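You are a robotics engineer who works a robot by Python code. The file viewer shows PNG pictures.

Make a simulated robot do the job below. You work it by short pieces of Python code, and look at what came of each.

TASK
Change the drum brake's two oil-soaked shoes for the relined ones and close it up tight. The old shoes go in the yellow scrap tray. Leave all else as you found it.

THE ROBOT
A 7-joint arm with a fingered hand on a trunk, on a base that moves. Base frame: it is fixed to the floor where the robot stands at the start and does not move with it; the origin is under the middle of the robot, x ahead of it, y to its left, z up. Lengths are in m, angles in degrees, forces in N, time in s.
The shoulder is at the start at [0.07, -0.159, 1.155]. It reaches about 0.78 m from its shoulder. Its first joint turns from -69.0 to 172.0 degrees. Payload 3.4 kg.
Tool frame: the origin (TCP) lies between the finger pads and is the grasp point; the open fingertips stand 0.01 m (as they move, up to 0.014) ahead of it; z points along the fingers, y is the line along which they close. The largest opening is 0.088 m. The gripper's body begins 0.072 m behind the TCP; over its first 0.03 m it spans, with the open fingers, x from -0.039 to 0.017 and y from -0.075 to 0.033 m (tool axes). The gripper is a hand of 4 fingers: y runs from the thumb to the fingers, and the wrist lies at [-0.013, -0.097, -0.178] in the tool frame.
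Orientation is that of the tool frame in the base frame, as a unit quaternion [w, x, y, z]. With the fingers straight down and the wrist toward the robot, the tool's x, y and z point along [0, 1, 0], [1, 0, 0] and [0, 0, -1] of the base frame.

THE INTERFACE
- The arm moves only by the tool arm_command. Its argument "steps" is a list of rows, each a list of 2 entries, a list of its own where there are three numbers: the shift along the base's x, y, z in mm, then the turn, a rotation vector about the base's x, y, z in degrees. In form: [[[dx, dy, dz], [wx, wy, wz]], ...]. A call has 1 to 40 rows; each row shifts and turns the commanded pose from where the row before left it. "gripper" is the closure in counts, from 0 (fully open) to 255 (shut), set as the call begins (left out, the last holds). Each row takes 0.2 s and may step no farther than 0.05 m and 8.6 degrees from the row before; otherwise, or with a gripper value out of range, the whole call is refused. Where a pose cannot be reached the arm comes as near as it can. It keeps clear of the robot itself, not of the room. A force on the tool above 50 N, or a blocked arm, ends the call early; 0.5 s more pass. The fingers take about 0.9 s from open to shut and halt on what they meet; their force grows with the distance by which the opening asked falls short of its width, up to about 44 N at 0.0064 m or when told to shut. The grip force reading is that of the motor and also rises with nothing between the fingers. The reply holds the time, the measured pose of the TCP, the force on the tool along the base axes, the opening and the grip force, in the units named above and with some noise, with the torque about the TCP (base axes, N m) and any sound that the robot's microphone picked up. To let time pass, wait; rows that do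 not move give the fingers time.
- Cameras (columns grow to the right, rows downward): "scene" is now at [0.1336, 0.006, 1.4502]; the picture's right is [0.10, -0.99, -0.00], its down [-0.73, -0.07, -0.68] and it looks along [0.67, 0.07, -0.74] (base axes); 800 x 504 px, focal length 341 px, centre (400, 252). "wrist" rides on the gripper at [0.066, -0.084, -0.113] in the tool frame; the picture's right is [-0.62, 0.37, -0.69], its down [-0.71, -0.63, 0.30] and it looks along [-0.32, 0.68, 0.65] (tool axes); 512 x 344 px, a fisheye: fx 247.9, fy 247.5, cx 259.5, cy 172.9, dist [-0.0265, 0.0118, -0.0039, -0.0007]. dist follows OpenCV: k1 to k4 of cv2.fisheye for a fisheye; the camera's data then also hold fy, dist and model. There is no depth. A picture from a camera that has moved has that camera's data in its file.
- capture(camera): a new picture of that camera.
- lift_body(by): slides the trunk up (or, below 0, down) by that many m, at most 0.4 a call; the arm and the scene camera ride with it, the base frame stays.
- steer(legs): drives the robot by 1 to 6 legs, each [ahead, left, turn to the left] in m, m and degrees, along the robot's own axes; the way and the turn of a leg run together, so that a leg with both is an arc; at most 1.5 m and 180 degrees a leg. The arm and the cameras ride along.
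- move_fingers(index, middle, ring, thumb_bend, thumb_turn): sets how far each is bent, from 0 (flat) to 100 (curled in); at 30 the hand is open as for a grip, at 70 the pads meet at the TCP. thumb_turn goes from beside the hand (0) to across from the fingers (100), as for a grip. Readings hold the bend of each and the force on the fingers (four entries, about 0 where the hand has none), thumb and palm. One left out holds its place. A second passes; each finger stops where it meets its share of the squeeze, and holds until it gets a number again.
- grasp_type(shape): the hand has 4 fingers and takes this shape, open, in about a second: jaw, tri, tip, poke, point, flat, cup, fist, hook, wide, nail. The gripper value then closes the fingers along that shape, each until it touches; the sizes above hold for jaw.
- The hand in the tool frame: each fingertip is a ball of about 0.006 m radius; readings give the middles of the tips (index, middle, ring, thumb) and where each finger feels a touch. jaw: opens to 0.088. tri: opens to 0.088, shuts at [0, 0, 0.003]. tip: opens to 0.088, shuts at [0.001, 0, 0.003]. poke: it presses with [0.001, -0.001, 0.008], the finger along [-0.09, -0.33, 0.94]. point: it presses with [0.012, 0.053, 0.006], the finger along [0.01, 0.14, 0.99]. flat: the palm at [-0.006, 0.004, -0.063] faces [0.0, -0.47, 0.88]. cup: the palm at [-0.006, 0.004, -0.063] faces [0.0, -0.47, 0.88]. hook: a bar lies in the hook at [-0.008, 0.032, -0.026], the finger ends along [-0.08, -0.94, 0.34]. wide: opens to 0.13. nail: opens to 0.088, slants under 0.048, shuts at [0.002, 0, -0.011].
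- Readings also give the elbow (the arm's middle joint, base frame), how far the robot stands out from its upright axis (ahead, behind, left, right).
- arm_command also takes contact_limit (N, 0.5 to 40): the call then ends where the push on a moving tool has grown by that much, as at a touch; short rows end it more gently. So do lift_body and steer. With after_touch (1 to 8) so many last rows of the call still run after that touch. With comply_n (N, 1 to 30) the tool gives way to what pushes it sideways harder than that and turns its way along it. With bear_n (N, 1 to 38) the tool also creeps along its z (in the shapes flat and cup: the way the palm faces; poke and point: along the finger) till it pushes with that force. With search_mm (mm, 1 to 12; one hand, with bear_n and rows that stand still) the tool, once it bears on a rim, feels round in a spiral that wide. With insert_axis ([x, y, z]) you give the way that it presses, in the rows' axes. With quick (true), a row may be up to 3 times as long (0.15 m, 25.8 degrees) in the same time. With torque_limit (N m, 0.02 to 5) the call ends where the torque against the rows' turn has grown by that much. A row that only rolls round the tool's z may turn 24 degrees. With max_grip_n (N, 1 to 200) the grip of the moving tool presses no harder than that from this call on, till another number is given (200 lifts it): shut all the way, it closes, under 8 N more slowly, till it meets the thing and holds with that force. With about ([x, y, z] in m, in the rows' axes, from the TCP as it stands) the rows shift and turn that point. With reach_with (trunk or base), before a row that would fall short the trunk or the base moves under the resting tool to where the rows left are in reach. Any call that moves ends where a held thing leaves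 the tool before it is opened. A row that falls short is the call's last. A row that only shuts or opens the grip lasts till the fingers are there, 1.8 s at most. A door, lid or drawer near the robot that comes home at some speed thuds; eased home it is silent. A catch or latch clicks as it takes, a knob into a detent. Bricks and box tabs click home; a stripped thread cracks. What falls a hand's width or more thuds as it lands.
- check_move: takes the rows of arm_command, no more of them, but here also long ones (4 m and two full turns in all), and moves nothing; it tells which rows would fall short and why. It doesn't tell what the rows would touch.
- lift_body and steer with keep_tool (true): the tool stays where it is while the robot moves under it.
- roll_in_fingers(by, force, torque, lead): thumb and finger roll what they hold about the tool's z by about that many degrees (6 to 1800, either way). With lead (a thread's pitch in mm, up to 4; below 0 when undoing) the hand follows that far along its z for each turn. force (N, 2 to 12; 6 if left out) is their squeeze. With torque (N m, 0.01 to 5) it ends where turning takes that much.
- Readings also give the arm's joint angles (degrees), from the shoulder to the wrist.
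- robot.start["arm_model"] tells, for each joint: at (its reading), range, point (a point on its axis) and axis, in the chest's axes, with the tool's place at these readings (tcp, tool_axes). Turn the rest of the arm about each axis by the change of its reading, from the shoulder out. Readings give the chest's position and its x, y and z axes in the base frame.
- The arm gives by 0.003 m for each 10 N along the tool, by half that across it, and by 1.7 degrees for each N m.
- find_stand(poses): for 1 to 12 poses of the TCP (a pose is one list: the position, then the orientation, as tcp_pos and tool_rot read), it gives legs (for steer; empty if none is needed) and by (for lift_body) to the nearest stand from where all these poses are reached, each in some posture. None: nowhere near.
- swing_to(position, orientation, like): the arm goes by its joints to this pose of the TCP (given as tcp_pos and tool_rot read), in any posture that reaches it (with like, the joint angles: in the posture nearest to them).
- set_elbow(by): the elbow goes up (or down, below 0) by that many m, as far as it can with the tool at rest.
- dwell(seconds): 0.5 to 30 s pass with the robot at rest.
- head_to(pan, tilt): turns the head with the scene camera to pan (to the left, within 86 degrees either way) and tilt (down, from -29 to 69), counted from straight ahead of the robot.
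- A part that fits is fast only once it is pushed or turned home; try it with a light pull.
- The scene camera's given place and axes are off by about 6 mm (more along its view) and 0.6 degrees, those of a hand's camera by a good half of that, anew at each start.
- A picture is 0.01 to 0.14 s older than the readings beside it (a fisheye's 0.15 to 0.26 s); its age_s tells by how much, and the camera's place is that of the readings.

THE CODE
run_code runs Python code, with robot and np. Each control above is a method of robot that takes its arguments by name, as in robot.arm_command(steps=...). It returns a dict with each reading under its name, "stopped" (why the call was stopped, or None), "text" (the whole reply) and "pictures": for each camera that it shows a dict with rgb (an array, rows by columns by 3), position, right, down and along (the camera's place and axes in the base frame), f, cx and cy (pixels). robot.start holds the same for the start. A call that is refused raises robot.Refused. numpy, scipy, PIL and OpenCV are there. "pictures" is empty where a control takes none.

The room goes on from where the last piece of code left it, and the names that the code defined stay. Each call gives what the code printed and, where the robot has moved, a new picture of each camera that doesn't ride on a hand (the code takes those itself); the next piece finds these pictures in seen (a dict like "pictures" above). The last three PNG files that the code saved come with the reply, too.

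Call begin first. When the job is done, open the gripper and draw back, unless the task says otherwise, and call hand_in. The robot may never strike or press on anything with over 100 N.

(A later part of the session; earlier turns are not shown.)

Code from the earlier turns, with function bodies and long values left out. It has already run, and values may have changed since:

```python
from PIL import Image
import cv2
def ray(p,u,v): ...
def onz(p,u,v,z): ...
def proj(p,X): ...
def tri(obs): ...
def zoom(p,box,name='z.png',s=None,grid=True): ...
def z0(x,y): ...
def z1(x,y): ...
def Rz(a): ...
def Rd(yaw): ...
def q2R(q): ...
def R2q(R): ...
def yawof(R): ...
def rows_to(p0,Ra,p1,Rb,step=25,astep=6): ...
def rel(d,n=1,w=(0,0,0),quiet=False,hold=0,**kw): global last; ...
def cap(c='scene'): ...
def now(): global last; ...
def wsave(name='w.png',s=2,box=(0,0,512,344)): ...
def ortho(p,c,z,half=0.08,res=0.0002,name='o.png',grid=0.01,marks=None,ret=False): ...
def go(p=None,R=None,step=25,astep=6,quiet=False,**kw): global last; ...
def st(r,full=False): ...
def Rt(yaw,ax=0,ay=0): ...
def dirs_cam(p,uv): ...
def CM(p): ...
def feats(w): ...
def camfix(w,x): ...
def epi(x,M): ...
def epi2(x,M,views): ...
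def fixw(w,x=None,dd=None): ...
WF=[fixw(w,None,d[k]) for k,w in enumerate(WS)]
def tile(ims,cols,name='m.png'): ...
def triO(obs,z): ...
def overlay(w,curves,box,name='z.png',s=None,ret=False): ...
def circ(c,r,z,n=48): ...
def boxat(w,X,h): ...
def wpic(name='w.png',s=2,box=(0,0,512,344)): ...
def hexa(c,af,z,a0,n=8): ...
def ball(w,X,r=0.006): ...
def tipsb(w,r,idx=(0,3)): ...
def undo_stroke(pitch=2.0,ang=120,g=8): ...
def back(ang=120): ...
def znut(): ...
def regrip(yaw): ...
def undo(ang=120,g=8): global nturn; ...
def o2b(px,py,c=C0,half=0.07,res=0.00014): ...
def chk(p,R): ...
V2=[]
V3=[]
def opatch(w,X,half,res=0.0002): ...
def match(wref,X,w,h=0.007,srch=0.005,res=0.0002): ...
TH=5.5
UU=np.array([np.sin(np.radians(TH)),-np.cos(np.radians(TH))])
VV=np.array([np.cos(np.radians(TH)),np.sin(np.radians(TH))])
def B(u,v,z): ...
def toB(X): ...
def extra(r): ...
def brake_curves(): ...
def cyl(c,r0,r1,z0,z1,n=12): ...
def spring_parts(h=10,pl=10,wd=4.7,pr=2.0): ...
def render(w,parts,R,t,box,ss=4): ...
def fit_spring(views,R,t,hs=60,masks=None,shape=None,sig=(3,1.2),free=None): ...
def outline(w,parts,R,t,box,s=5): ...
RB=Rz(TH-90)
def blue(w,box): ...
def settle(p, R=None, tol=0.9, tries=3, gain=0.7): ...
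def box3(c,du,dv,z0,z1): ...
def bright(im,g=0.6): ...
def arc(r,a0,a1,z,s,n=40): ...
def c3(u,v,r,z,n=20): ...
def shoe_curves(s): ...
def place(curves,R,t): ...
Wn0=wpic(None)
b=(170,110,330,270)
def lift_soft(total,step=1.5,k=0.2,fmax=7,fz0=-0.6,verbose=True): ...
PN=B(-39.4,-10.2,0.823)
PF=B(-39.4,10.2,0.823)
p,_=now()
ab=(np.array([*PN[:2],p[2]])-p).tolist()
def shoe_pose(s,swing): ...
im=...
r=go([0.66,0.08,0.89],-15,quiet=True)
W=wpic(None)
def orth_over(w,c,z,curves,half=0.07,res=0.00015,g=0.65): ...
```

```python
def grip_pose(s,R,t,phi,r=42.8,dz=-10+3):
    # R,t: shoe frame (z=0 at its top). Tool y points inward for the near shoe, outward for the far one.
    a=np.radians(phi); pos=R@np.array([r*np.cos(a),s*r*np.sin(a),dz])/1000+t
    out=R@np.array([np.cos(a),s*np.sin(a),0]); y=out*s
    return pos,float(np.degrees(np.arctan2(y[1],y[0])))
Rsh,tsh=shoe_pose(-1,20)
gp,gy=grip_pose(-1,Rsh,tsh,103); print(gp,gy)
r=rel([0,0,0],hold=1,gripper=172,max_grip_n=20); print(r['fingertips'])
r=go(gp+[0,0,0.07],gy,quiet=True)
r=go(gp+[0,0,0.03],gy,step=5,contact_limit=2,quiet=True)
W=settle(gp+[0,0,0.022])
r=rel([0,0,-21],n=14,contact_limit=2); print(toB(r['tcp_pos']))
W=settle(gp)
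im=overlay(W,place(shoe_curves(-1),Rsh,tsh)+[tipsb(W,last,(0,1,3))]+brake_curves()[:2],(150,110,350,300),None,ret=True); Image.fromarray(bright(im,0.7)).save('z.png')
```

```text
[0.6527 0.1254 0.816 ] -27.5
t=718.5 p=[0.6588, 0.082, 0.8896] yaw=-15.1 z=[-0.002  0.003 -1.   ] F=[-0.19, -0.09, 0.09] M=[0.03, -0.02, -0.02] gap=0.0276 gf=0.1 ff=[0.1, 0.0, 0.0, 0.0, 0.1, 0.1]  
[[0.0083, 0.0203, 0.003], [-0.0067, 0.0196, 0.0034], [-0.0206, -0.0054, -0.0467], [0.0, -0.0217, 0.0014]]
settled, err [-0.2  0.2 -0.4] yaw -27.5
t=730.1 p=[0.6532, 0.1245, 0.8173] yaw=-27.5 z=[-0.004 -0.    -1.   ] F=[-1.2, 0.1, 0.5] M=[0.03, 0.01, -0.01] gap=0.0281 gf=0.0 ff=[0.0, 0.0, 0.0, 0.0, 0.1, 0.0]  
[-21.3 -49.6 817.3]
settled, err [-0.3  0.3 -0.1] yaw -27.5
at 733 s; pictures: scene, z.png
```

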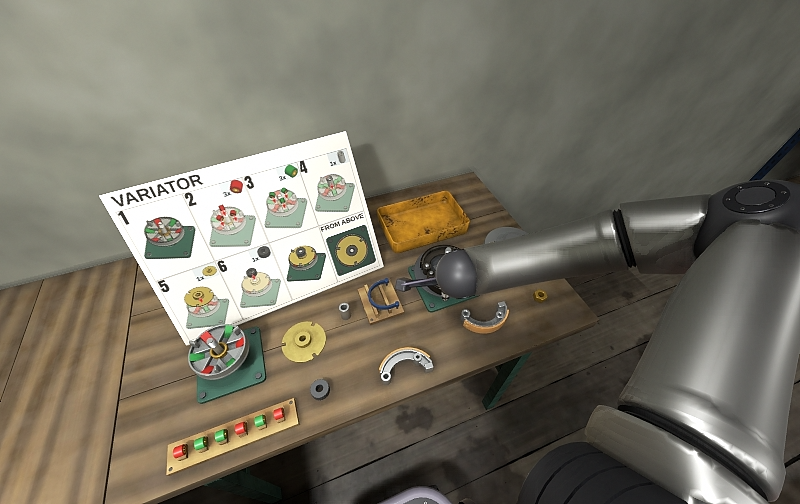

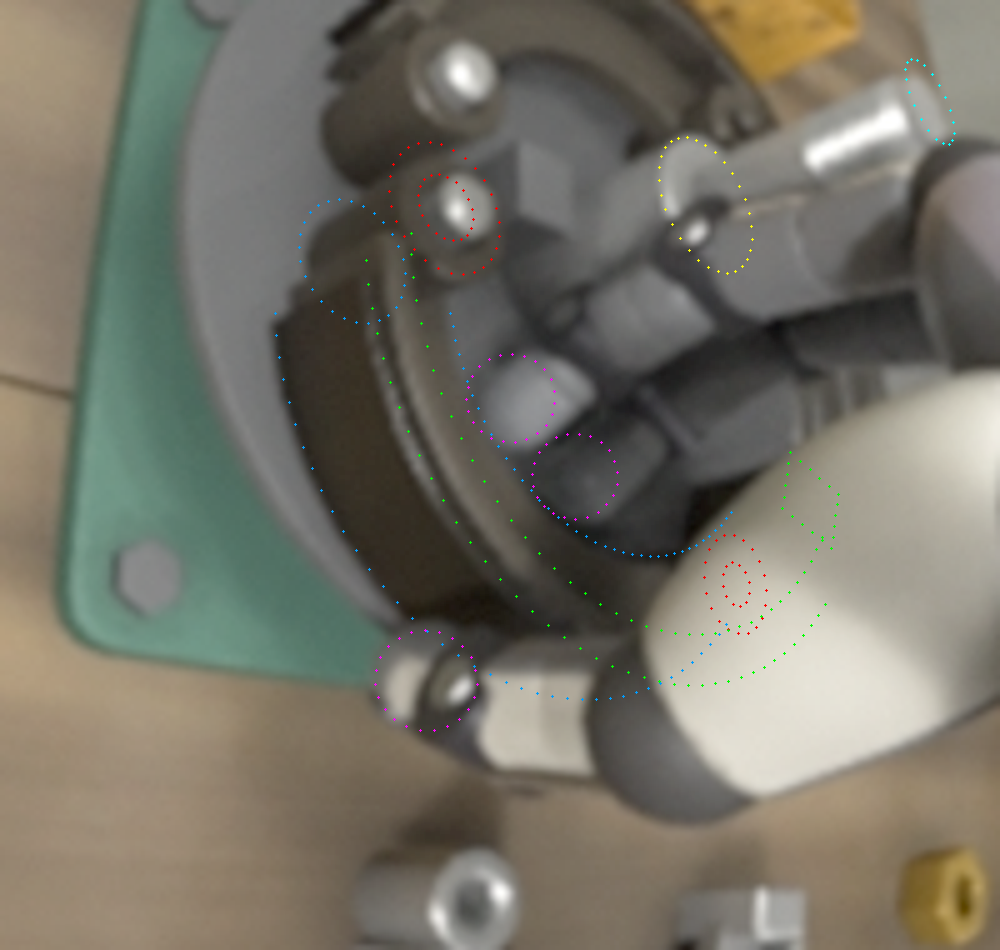

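```python
r=rel([0,0,0],hold=5,gripper=255,max_grip_n=20); print(toB(r['tcp_pos']),r['fingertips'])
Wn0=wpic(None)
r=lift_soft(9,fmax=6)
W=wpic(None); st(last)
tile([bright(overlay(w,[],(170,110,330,290),None,s=5,ret=True),0.7) for w in (Wn0,W)],2)
```

```text
t=735.1 p=[0.6531, 0.1266, 0.8156] yaw=-27.5 z=[-0.004 -0.    -1.   ] F=[0.24, 0.23, 0.13] M=[0.02, -0.01, -0.02] gap=0.0159 gf=20.0 ff=[9.5, 8.8, 0.0, 0.1, 18.0, 0.0]  touch: [[0.0079, 0.0099, 0.0032], [-0.0079, 0.0101, 0.0035], -, [0.0001, -0.0112, 0.0019]]
[-23.4 -49.5 815.6] [[0.007, 0.013, 0.0027], [-0.0078, 0.0123, 0.0021], [-0.0214, -0.0057, -0.0545], [0.0, -0.0157, 0.0025]]
1.5 [-21.9 -50.4 816.1] [ 1.27  0.46 -0.77] [0.03, -0.01, -0.03] 0.0155 [9.4, 8.8] 17.5 
3.0 [-21.2 -49.2 818.3] [-0.11 -0.45 -1.01] [-0.01, -0.02, 0.03] 0.0152 [9.0, 8.7] 17.9 
4.5 [-22.2 -49.9 822. ] [ 0.32 -0.41 -1.04] [0.04, 0.02, -0.03] 0.0152 [9.1, 8.8] 17.7 
6.0 [-22.2 -48.8 821.5] [ 0.52 -0.19 -1.17] [-0.02, 0.03, -0.03] 0.0153 [9.4, 9.0] 18.2 
7.5 [-23.5 -48.9 824.5] [-0.21  0.26 -0.99] [0.01, -0.02, 0.01] 0.0151 [9.3, 8.7] 17.9 
9.0 [-22.1 -49.9 824.1] [ 0.81  0.61 -1.29] [0.01, 0.02, 0.03] 0.0151 [9.0, 9.1] 17.7 
t=742.0 p=[0.6528, 0.1253, 0.8241] yaw=-27.6 z=[-0.005  0.004 -1.   ] F=[0.98, 1.19, -1.21] M=[-0.01, 0.02, 0.0] gap=0.0151 gf=19.7 ff=[9.0, 9.1, 0.1, 0.0, 17.6, 0.0]  touch: [[0.0082, 0.0104, 0.0031], [-0.0076, 0.0092, 0.0038], -, [-0.0005, -0.0118, 0.0023]]
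at 742 s; pictures: scene, m.png
```

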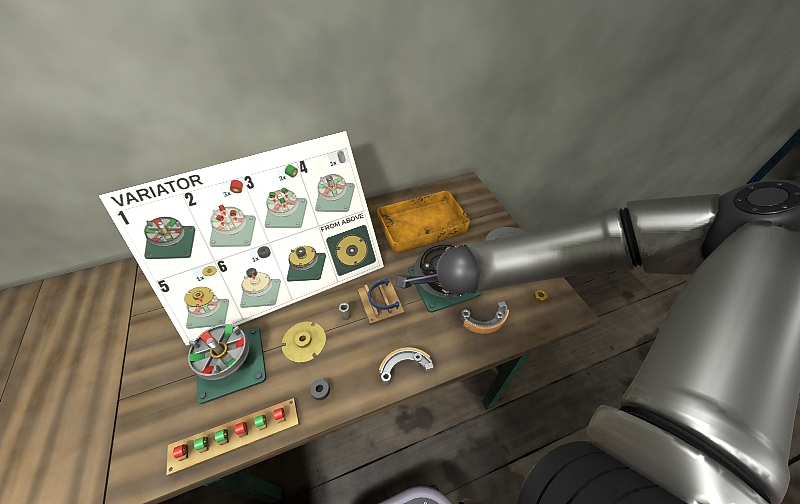

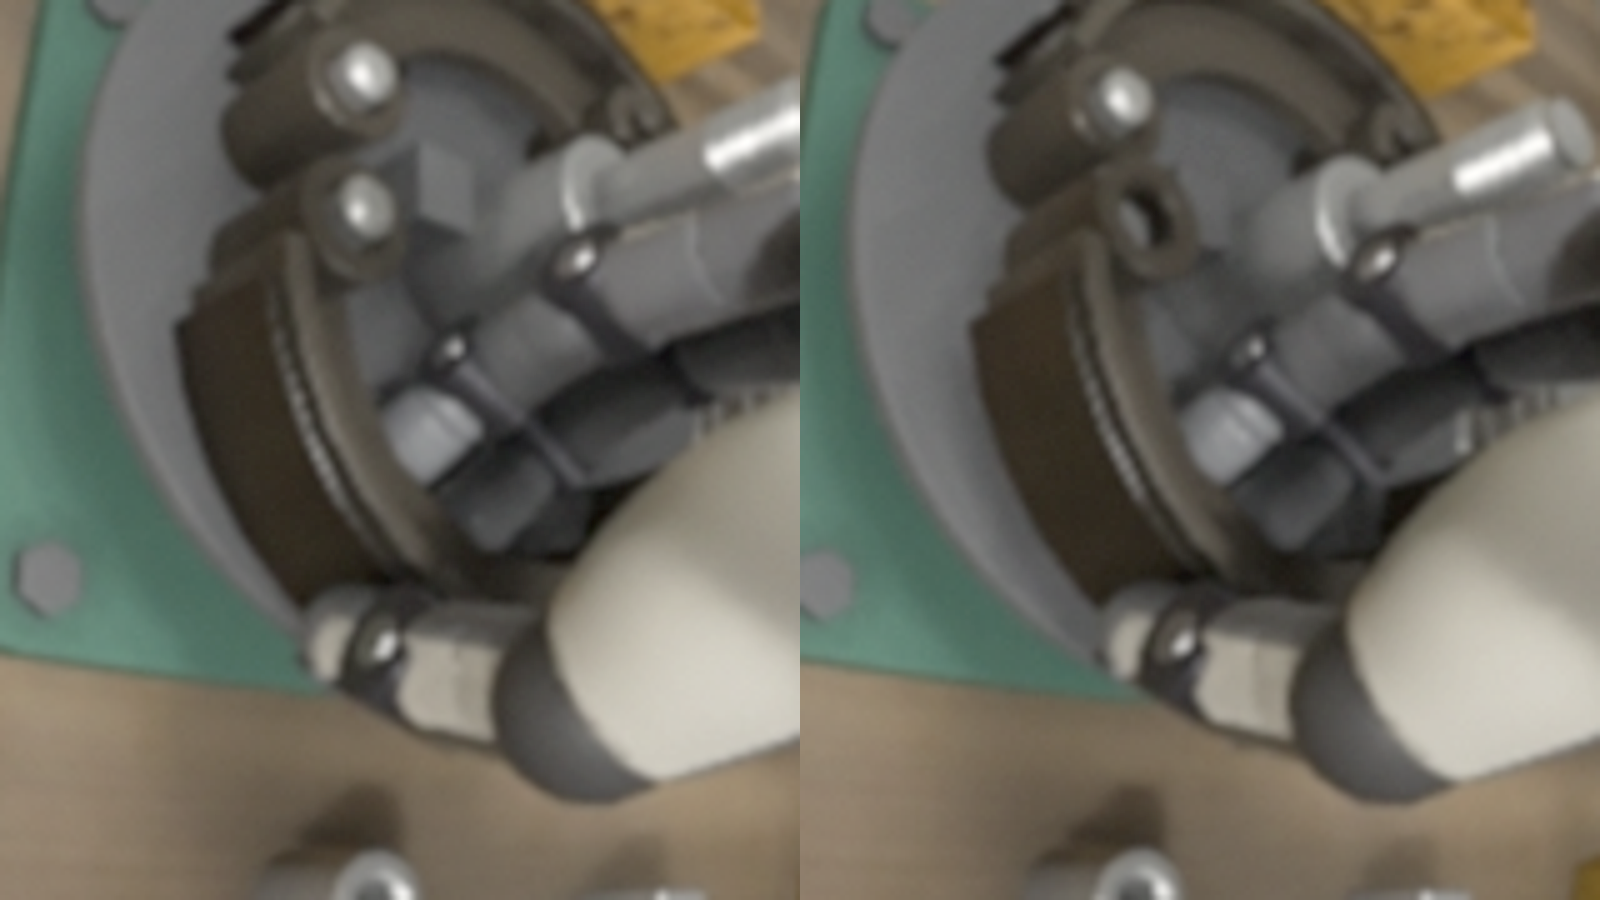

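```python
r=lift_soft(18,step=2,fmax=6)
r=rel([0,0,62],n=12,hold=1,contact_limit=3)
Wn1=wpic('w.png')
def tray_pts(z): return
tile([ortho(w,(0.885,0.10),0.802,half=0.13,res=0.0004,name=None,ret=True,grid=0.02) for w in (V2[0],V3[4],V3[5],WF[7])],2)
```

```text
2 [-21.7 -48.9 827.5] [ 0.77  0.06 -1.27] [0.05, 0.02, -0.05] 0.0152 [10.4, 8.8] 17.7 
4 [-22.3 -48.8 827.8] [-0.02 -0.71 -0.99] [0.01, 0.01, -0.04] 0.0152 [10.0, 8.9] 18.0 
6 [-22.4 -49.4 830.3] [ 0.15 -0.57 -1.12] [-0.02, 0.01, -0.04] 0.0152 [10.2, 8.8] 18.0 
8 [-21.7 -50.  833.7] [ 0.99 -0.13 -1.14] [-0.01, 0.0, -0.04] 0.0152 [10.4, 8.9] 17.7 
10 [-21.6 -48.2 835.2] [-0.11 -0.53 -0.9 ] [-0.02, 0.02, -0.03] 0.0152 [9.9, 8.8] 17.9 
12 [-20.8 -48.8 836.7] [ 0.34 -0.56 -0.89] [-0.04, 0.01, -0.03] 0.0152 [10.1, 8.8] 17.9 
14 [-21.8 -48.7 837.5] [-0.52 -0.43 -0.92] [-0.01, 0.03, -0.04] 0.0152 [10.2, 8.7] 18.2 
16 [-22.2 -49.1 841.1] [-0.11 -0.16 -0.94] [0.0, 0.01, 0.0] 0.0152 [10.0, 8.9] 18.2 
18 [-23.1 -48.7 844.9] [-0.22 -0.14 -0.73] [0.01, 0.03, 0.02] 0.0152 [9.8, 8.9] 18.2 
t=753.8 p=[0.6531, 0.1249, 0.9075] yaw=-27.5 z=[-0.004  0.002 -1.   ] F=[-0.1, -0.1, -0.7] M=[-0.01, 0.0, -0.02] gap=0.0152 gf=19.7 ff=[9.8, 9.5, 0.0, 0.0, 18.7, 0.0]  touch: [[0.0097, 0.0103, 0.003], [-0.0081, 0.0101, 0.0035], -, [-0.0001, -0.011, 0.0022]]
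at 754 s; pictures: scene, w.png, m.png
```

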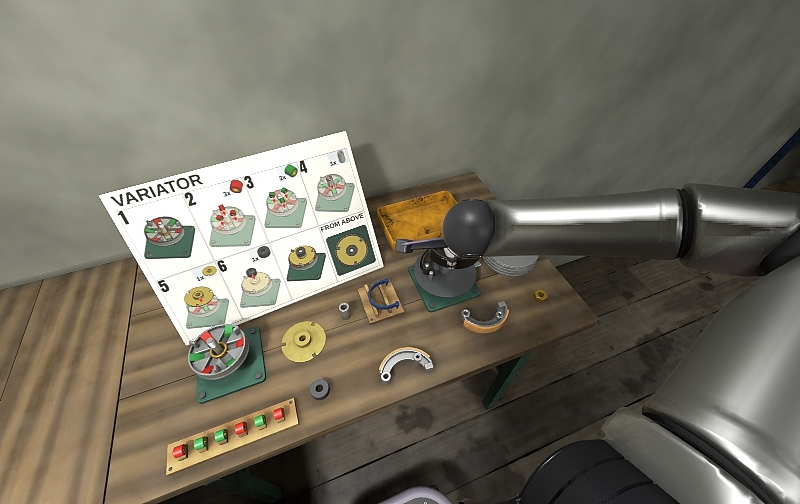

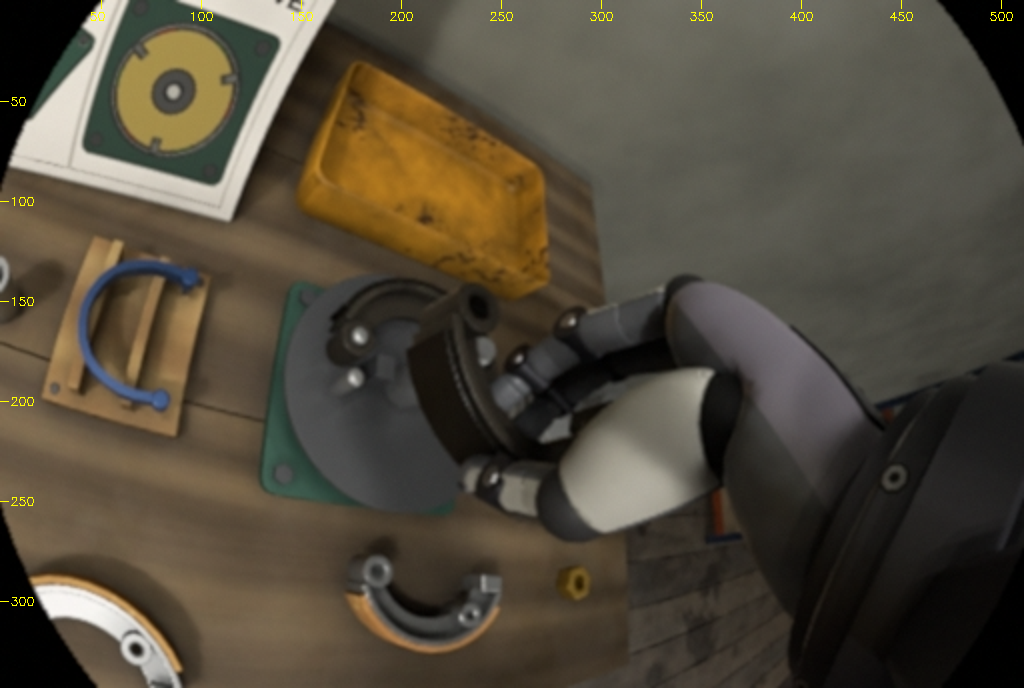

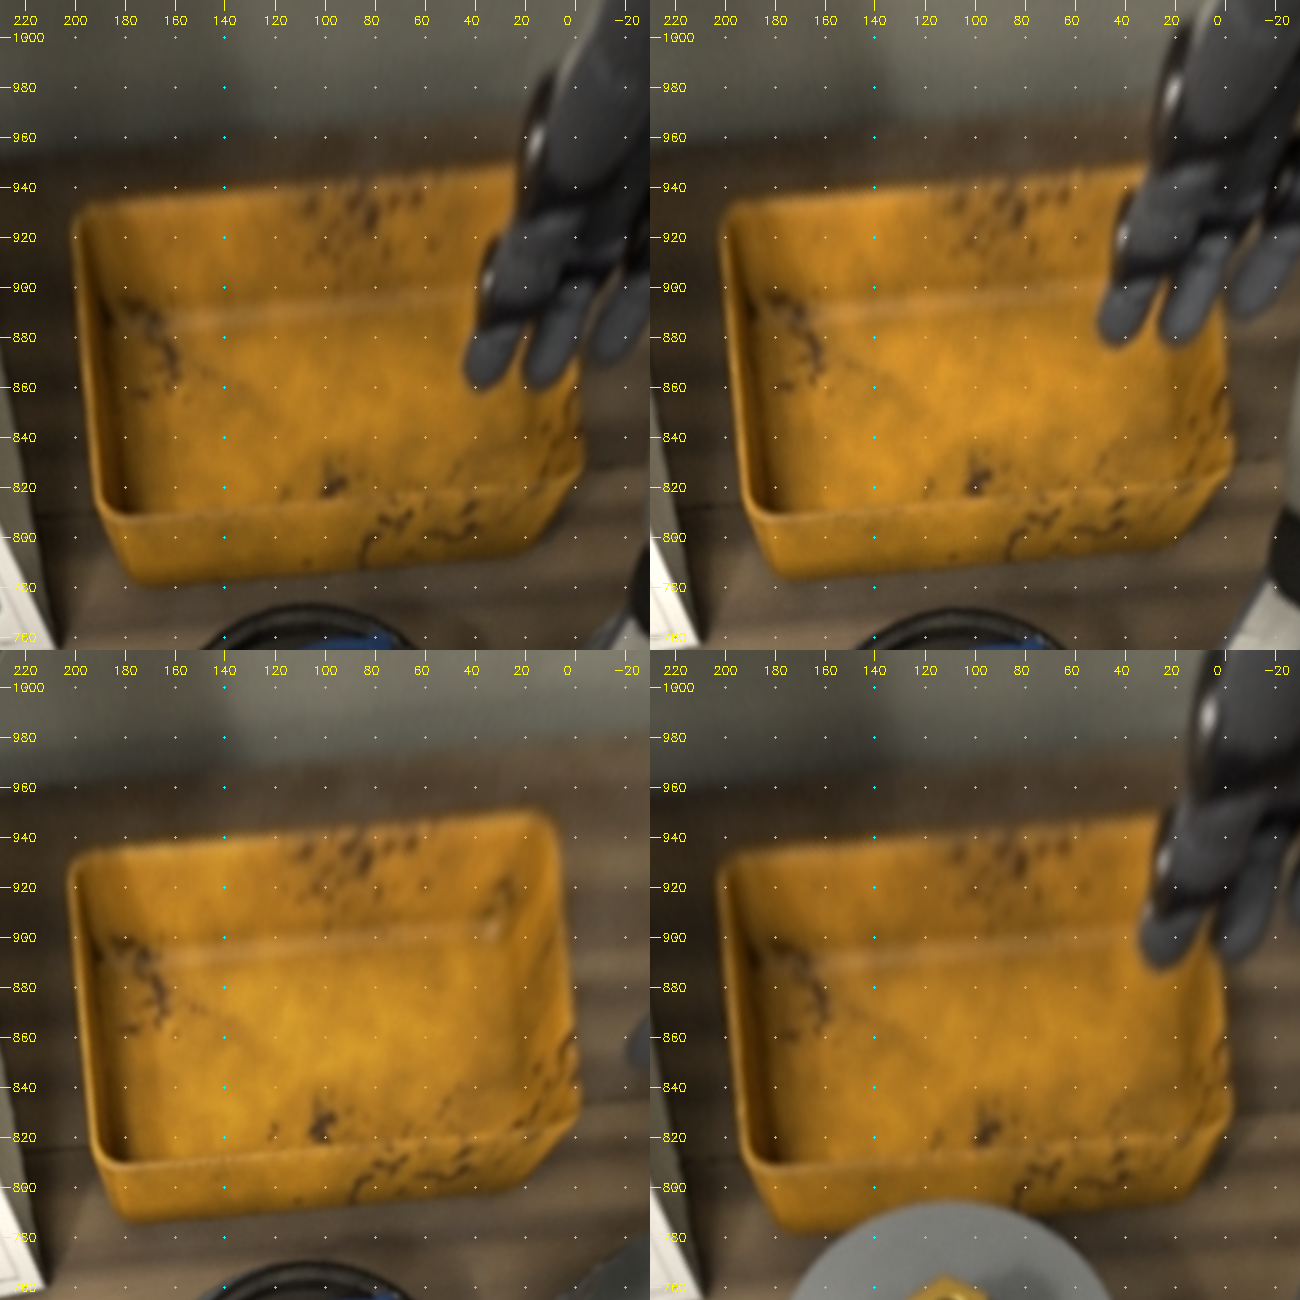

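```python
TC=np.array([0.879,0.0985])
def tray_pose(s,u,v): return RB,np.array([*(TC+UU*u/1000+VV*v/1000),0.783])
gp,gy=grip_pose(-1,*tray_pose(-1,36,49),103); print(gp,gy); chk(gp,gy)
r=go([gp[0],gp[1],0.905],gy,step=12,astep=4)
r=go([gp[0],gp[1],0.83],gy,step=8,contact_limit=3); print(r['joint angles'])
W=wpic('w.png')
```

```text
[0.8888 0.0729 0.776 ] -7.4999999999999964
[0.8888 0.0729 0.776 ] every row is in reach
!! off by 3.1 mm 0.5 deg touch: [[0.0065, 0.0103, 0.0032], [-0.0086, 0.0102, 0.0036], -, [0.0007, -0.0109, 0.0014]]
t=760.2 p=[0.8891, 0.0723, 0.902] yaw=-7.3 z=[-0.002 -0.007 -1.   ] F=[0.6, -0.8, -0.6] M=[-0.03, 0.03, 0.01] gap=0.0157 gf=19.2 ff=[9.0, 8.6, 0.0, 0.1, 17.7, 0.0]  touch: [[0.0065, 0.0103, 0.0032], [-0.0086, 0.0102, 0.0036], -, [0.0007, -0.0109, 0.0014]]
t=764.3 p=[0.8886, 0.073, 0.8318] yaw=-7.2 z=[ 0.     0.003 -1.   ] F=[0.3, -0.1, 0.4] M=[0.0, 0.02, -0.01] gap=0.016 gf=20.2 ff=[9.6, 9.4, 0.1, 0.1, 18.5, 0.0]  touch: [[0.0076, 0.0102, 0.0031], [-0.008, 0.01, 0.003], -, [0.0002, -0.0107, 0.002]]
[94.6, 38.2, 50.7, 47.5, -78.3, -31.9, 27.2]
at 765 s; pictures: scene, w.png
```

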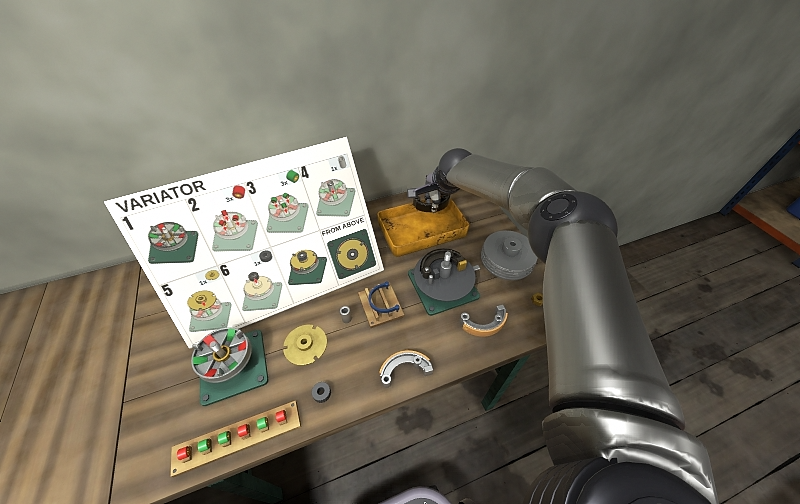

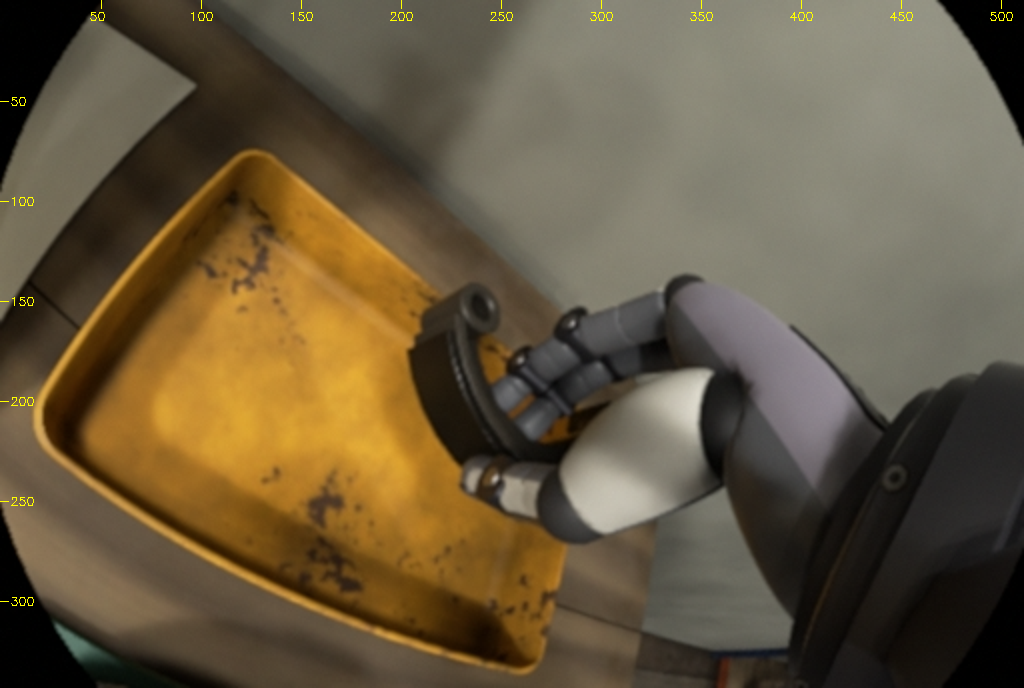

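```python
r=rel([-2,2,-40],n=16,contact_limit=2)
if not r['stopped']: r=rel([0,0,-24],n=24,contact_limit=2)
if r['tcp_pos'][2]<0.782:
    r=rel([0,0,0],hold=2,gripper=172)
    r=rel([0,0,50],n=12,contact_limit=2)
    r=rel([0,0,75],n=5)
W=wpic('w.png')
```

```text
t=768.5 p=[0.8867, 0.0745, 0.7915] yaw=-7.2 z=[ 0.     0.003 -1.   ] F=[-0.6, 0.0, -0.8] M=[0.0, -0.01, -0.02] gap=0.0151 gf=19.8 ff=[8.3, 9.6, 0.0, 0.0, 17.8, 0.0]  touch: [[0.0082, 0.0105, 0.0031], [-0.0075, 0.0104, 0.0025], -, [-0.0003, -0.0116, 0.002]]
t=772.3 p=[0.8872, 0.0736, 0.779] yaw=-7.2 z=[ 0.003  0.003 -1.   ] F=[0.2, 0.2, 2.2] M=[0.02, -0.05, 0.02] gap=0.015 gf=19.9 ff=[8.5, 9.5, 0.0, 0.0, 18.0, 0.0] STOP stopped in row 16: the force on the tool changed by as much as was asked; the commanded pose now lies on the row's line, as far along as the tool got touch: [[0.0077, 0.0099, 0.0026], [-0.0086, 0.0102, 0.0033], -, [0.0001, -0.0107, 0.003]]
t=773.8 p=[0.8872, 0.0733, 0.7787] yaw=-7.2 z=[ 0.     0.003 -1.   ] F=[0.12, 0.23, 0.21] M=[-0.01, 0.0, -0.01] gap=0.0296 gf=0.1 ff=[0.0, 0.0, 0.1, 0.1, 0.1, 0.1]  
t=776.7 p=[0.8874, 0.0742, 0.8266] yaw=-7.2 z=[ 0.  0. -1.] F=[0.5, 0.3, -1.0] M=[0.01, -0.01, -0.01] gap=0.0296 gf=0.0 ff=[0.1, 0.0, 0.1, 0.1, 0.0, 0.1]  
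t=778.3 p=[0.8884, 0.0751, 0.9023] yaw=-7.2 z=[ 0.003  0.003 -1.   ] F=[-0.2, 1.2, 0.0] M=[0.02, 0.0, -0.01] gap=0.0296 gf=0.0 ff=[0.0, 0.0, 0.0, 0.1, 0.0, 0.1]
at 779 s; pictures: scene, w.png
```

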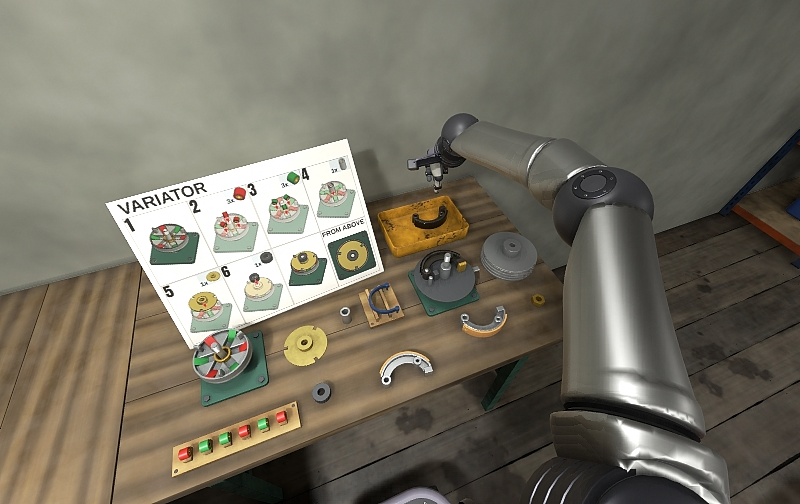

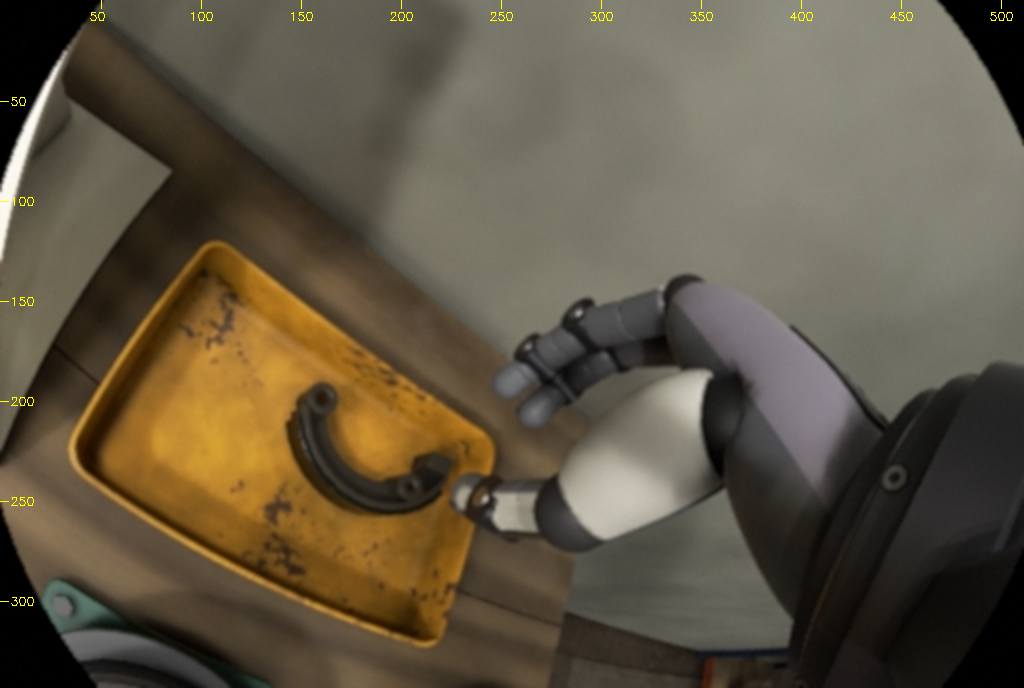

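```python
r=go(B(0,38,0.91),60,quiet=True)
r=robot.grasp_type(shape='poke'); st(r); print(r['fingertips'])
tipc=np.array(r['fingertips'][0])
def tip_to(X,yaw): return np.array(X)-Rd(yaw)@tipc
r=go(tip_to(B(0,38,0.845),60),60,step=5,contact_limit=2)
W=settle(tip_to(B(0,38,0.835),60))
r=rel([0,0,-16],n=16,contact_limit=1.5); print(toB(np.array(r['tcp_pos'])+q2R(r['tool_rot'])@tipc))
W=wpic(None)
im=overlay(W,place(shoe_curves(1),RB,B(0,0,0.823))+[tipsb(W,last,(0,))]+brake_curves()[:2],(130,110,350,320),None,ret=True); Image.fromarray(bright(im,0.7)).save('z.png')
```

```text
t=783.9 p=[0.7418, 0.1114, 0.9094] yaw=59.6 z=[ 0.001  0.002 -1.   ] F=[-0.8, 0.0, -0.3] M=[0.0, -0.02, 0.01] gap=0.0002 gf=0.0 ff=[0.0, 0.1, 0.0, 0.0, 0.1, 0.0]  
[[0.0008, 0.0059, 0.0045], [-0.0086, -0.003, -0.0383], [-0.0209, -0.006, -0.0421], [0.0104, 0.0007, -0.0304]]
t=787.5 p=[0.7407, 0.1065, 0.8496] yaw=60.1 z=[-0.003  0.003 -1.   ] F=[0.5, -0.6, 0.6] M=[0.0, 0.02, -0.02] gap=0.0002 gf=0.1 ff=[0.0, 0.1, 0.0, 0.1, 0.0, 0.1]  
settled, err [ 0.6 -1.5  1.8] yaw 60.1
t=795.2 p=[0.7415, 0.1048, 0.8256] yaw=60.1 z=[-0.001  0.004 -1.   ] F=[0.6, -0.2, 1.8] M=[-0.01, -0.01, 0.02] gap=0.0002 gf=0.1 ff=[1.2, 0.0, 0.1, 0.0, 0.0, 0.0]  touch: [[0.0029, 0.0026, 0.009], -, -, -]
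[  1.5  39.2 821.1]
at 796 s; pictures: scene, z.png
```

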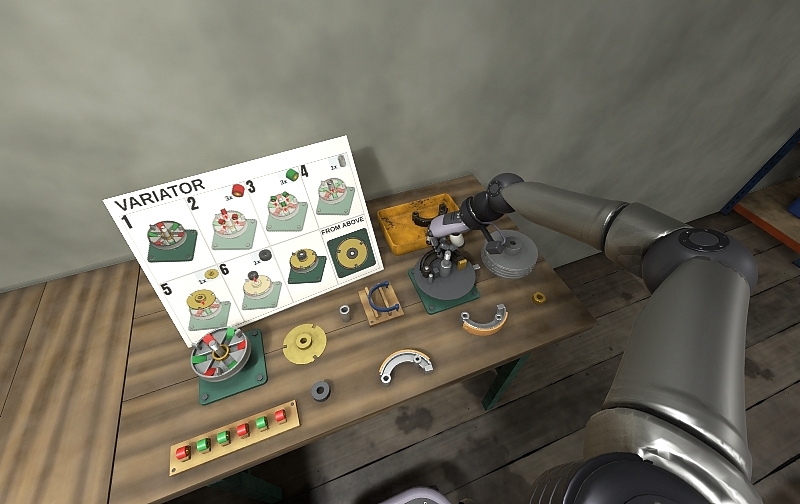

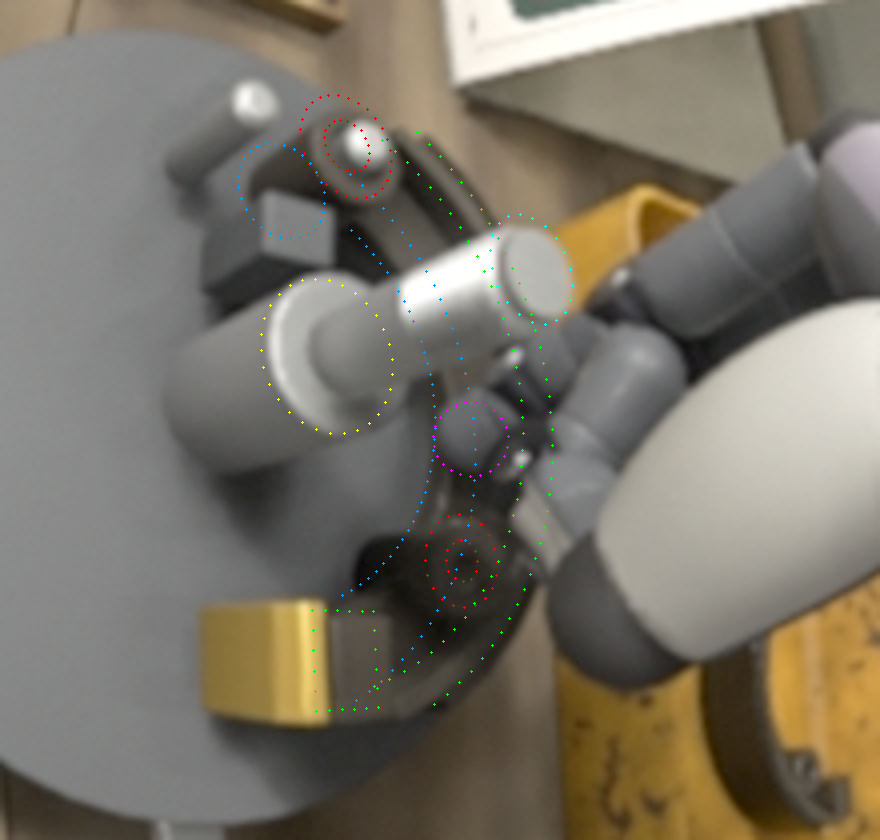

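```python
r=rel([0,0,1.5],hold=1,quiet=True)
p0=np.array([40.9,29.0]); pts=[Rz(a)[:2,:2]@p0 for a in np.linspace(0,31,15)]
rows=[[[*(UU*(b-a)[0]+VV*(b-a)[1]),0],[0,0,0]] for a,b in zip(pts[:-1],pts[1:])]
r=robot.arm_command(steps=rows,contact_limit=3); st(r)
r=rel([-1.5,-0.5,20],n=5,quiet=True)
r=rel([0,0,50],n=3,quiet=True)
r=robot.grasp_type(shape='tri'); r=rel([0,0,0],hold=1,gripper=172,quiet=True)
r=go([0.78,0.09,0.895],35,quiet=True)
W=wpic(None)
Image.fromarray(orth_over(W,(0.73,0.11),0.823,place(shoe_curves(1),*shoe_pose(1,30)))).save('o.png')
```

```text
t=799.7 p=[0.7535, 0.1285, 0.8262] yaw=60.1 z=[-0.001  0.004 -1.   ] F=[0.5, 0.3, 0.1] M=[-0.01, 0.01, -0.01] gap=0.0002 gf=0.1 ff=[0.2, 0.1, 0.1, 0.0, 0.0, 0.1]
at 808 s; pictures: scene, o.png
```

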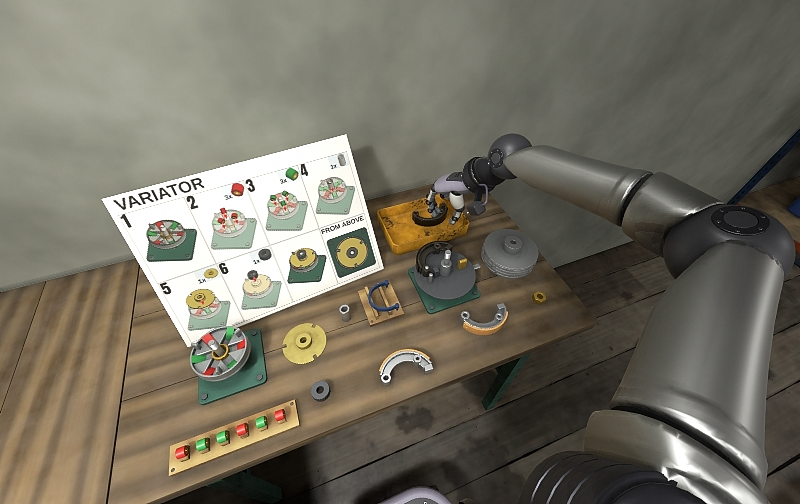

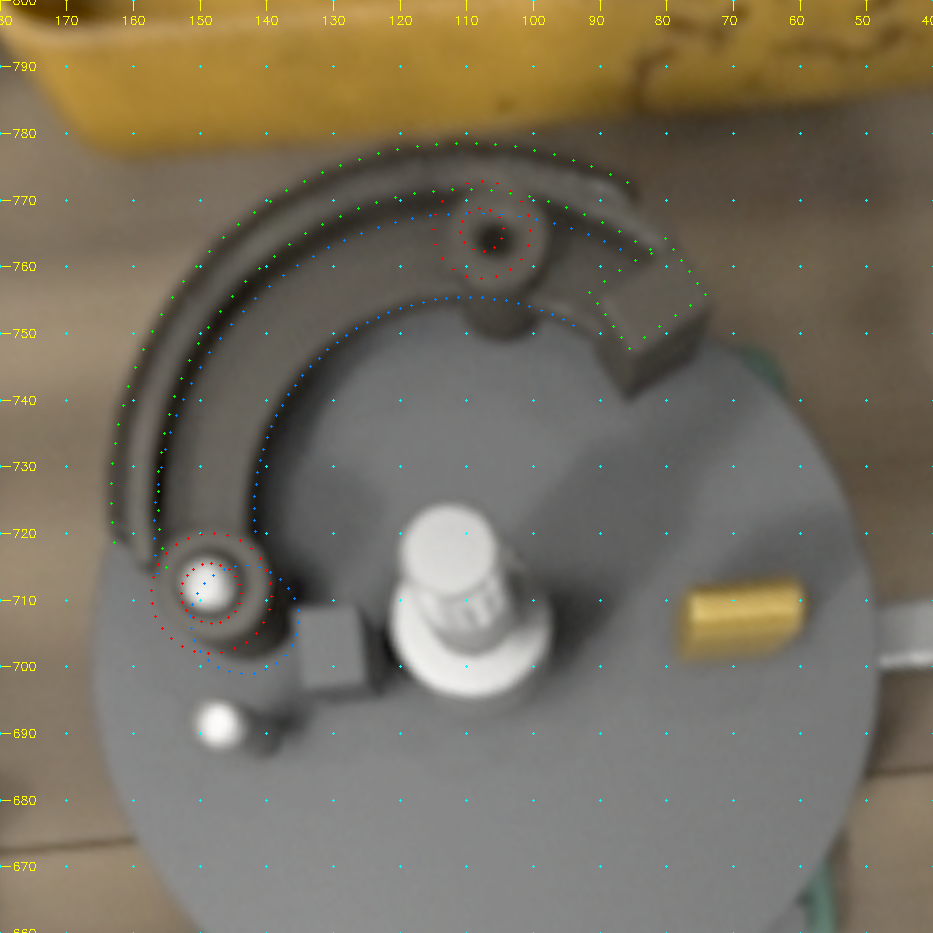

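```python
Rsh,tsh=shoe_pose(1,28)
gp,gy=grip_pose(1,Rsh,tsh,103,r=43.3,dz=-7.7); print(gp,gy)
r=go(gp+[0,0,0.075],gy,quiet=True)
r=go(gp+[0,0,0.03],gy,step=4,contact_limit=2)
W=settle(gp+[0,0,0.022])
r=rel([0,0,-21],n=14,contact_limit=2); print(toB(r['tcp_pos']))
if not r['stopped']: W=settle(gp)
else: W=wpic(None)
im=overlay(W,place(shoe_curves(1),Rsh,tsh)+[tipsb(W,last,(0,1,3))]+brake_curves()[:2],(150,130,350,330),None,ret=True); Image.fromarray(bright(im,0.7)).save('z.png')
```

```text
[0.754  0.1412 0.8153] 46.5
t=812.5 p=[0.7555, 0.142, 0.8466] yaw=46.6 z=[-0.002  0.001 -1.   ] F=[-0.2, 0.0, 0.8] M=[-0.01, 0.02, 0.04] gap=0.0279 gf=0.1 ff=[0.1, 0.0, 0.1, 0.1, 0.0, 0.1]  
settled, err [1.4 0.1 1.2] yaw 46.6
t=819.6 p=[0.7548, 0.1413, 0.818] yaw=46.6 z=[-0.002  0.001 -1.   ] F=[0.6, 0.1, -0.5] M=[0.03, -0.04, -0.01] gap=0.0279 gf=0.0 ff=[0.1, 0.1, 0.1, 0.0, 0.1, 0.0]  
[-28.2  53.2 818. ]
settled, err [ 0.4  0.5 -0.7] yaw 46.6
at 824 s; pictures: scene, z.png
```

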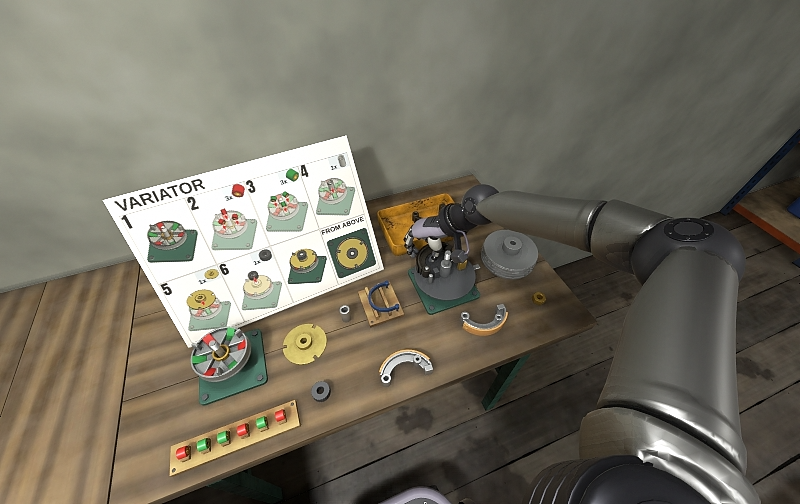

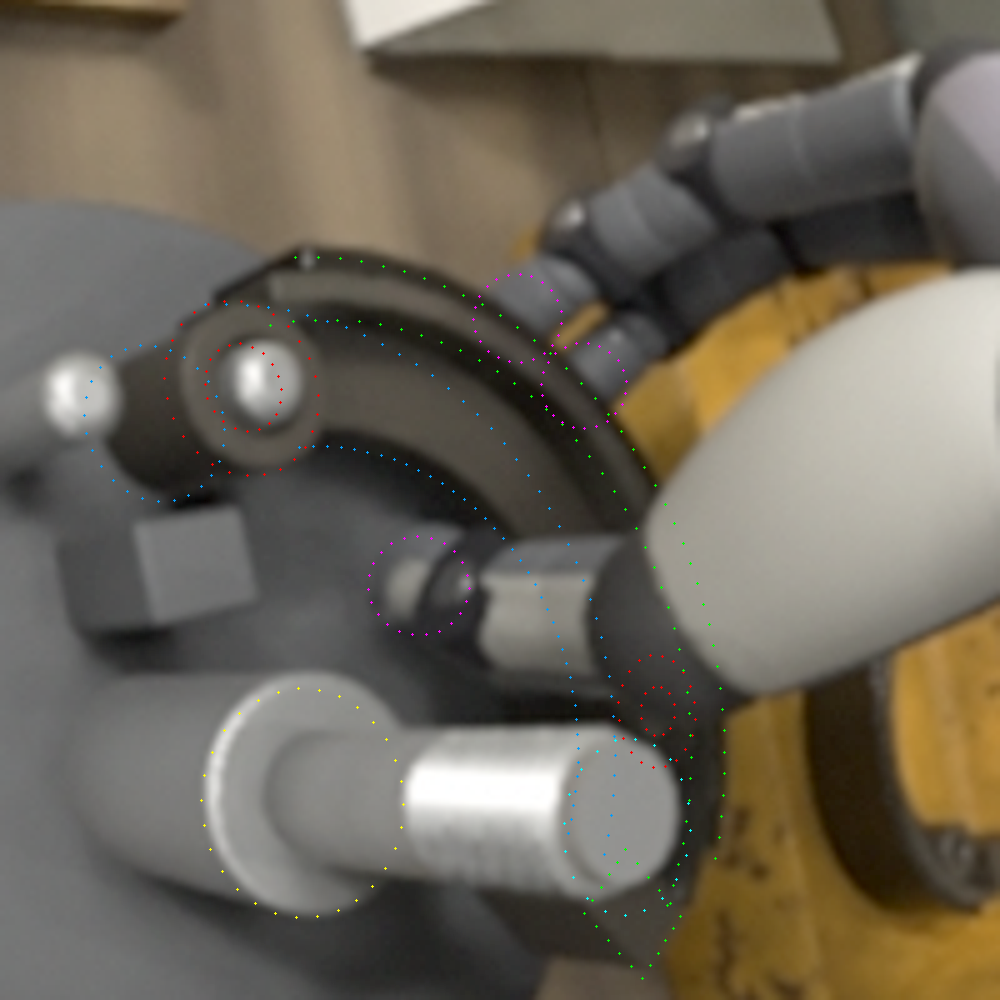

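```python
r=rel([0,0,0],hold=5,gripper=255,max_grip_n=20); print(toB(r['tcp_pos']),r['fingertips'])
Wf0=wpic(None)
r=lift_soft(10,fmax=6)
W=wpic(None); st(last)
tile([bright(overlay(w,[],(150,150,310,330),None,s=5,ret=True),0.7) for w in (Wf0,W)],2)
```

```text
t=825.8 p=[0.7538, 0.1418, 0.8143] yaw=46.6 z=[-0.002  0.001 -1.   ] F=[-0.22, 0.17, 0.09] M=[-0.02, -0.01, 0.02] gap=0.0147 gf=20.6 ff=[9.2, 7.3, 0.0, 0.0, 17.5, 0.0]  touch: [[0.0071, 0.0103, 0.003], [-0.0076, 0.0093, 0.0035], -, [-0.0005, -0.009, 0.0017]]
[-28.8  52.2 814.3] [[0.0082, 0.0129, 0.0027], [-0.0081, 0.0134, 0.0022], [-0.0213, -0.0051, -0.0542], [-0.0002, -0.013, 0.0024]]
1.5 [-27.6  52.6 817. ] [-0.61  0.52 -0.32] [0.04, 0.0, 0.01] 0.014 [9.6, 8.4] 19.4 
3.0 [-28.4  51.1 817.7] [-1.4   0.61 -1.44] [0.02, -0.03, -0.01] 0.014 [10.2, 7.9] 19.1 
4.5 [-27.8  53.  819.7] [-1.51  1.39 -1.19] [0.0, 0.05, -0.02] 0.014 [10.0, 7.9] 18.0 
6.0 [-27.5  52.2 820.9] [-0.77  0.86 -1.24] [0.02, -0.04, -0.05] 0.0141 [9.7, 8.2] 17.8 
7.5 [-27.7  52.4 821.9] [-0.62  1.21 -0.67] [0.01, 0.01, -0.03] 0.0141 [9.7, 7.9] 17.0 
9.0 [-30.   52.2 823.4] [ 0.08  0.83 -1.07] [0.0, 0.01, -0.05] 0.0141 [9.3, 7.8] 16.4 
10.5 [-29.3  51.9 825. ] [ 0.07  1.11 -1.12] [0.03, 0.0, -0.04] 0.0141 [9.4, 7.8] 16.4 
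t=833.6 p=[0.7535, 0.1421, 0.825] yaw=46.6 z=[-0.002  0.001 -1.   ] F=[0.24, 1.12, -1.13] M=[0.03, 0.01, -0.04] gap=0.0141 gf=20.2 ff=[9.4, 7.7, 0.0, 0.0, 16.6, 0.0]  touch: [[0.0071, 0.0088, 0.0031], [-0.0076, 0.0106, 0.0023], -, [0.0002, -0.0105, 0.0023]]
at 834 s; pictures: scene, m.png
```

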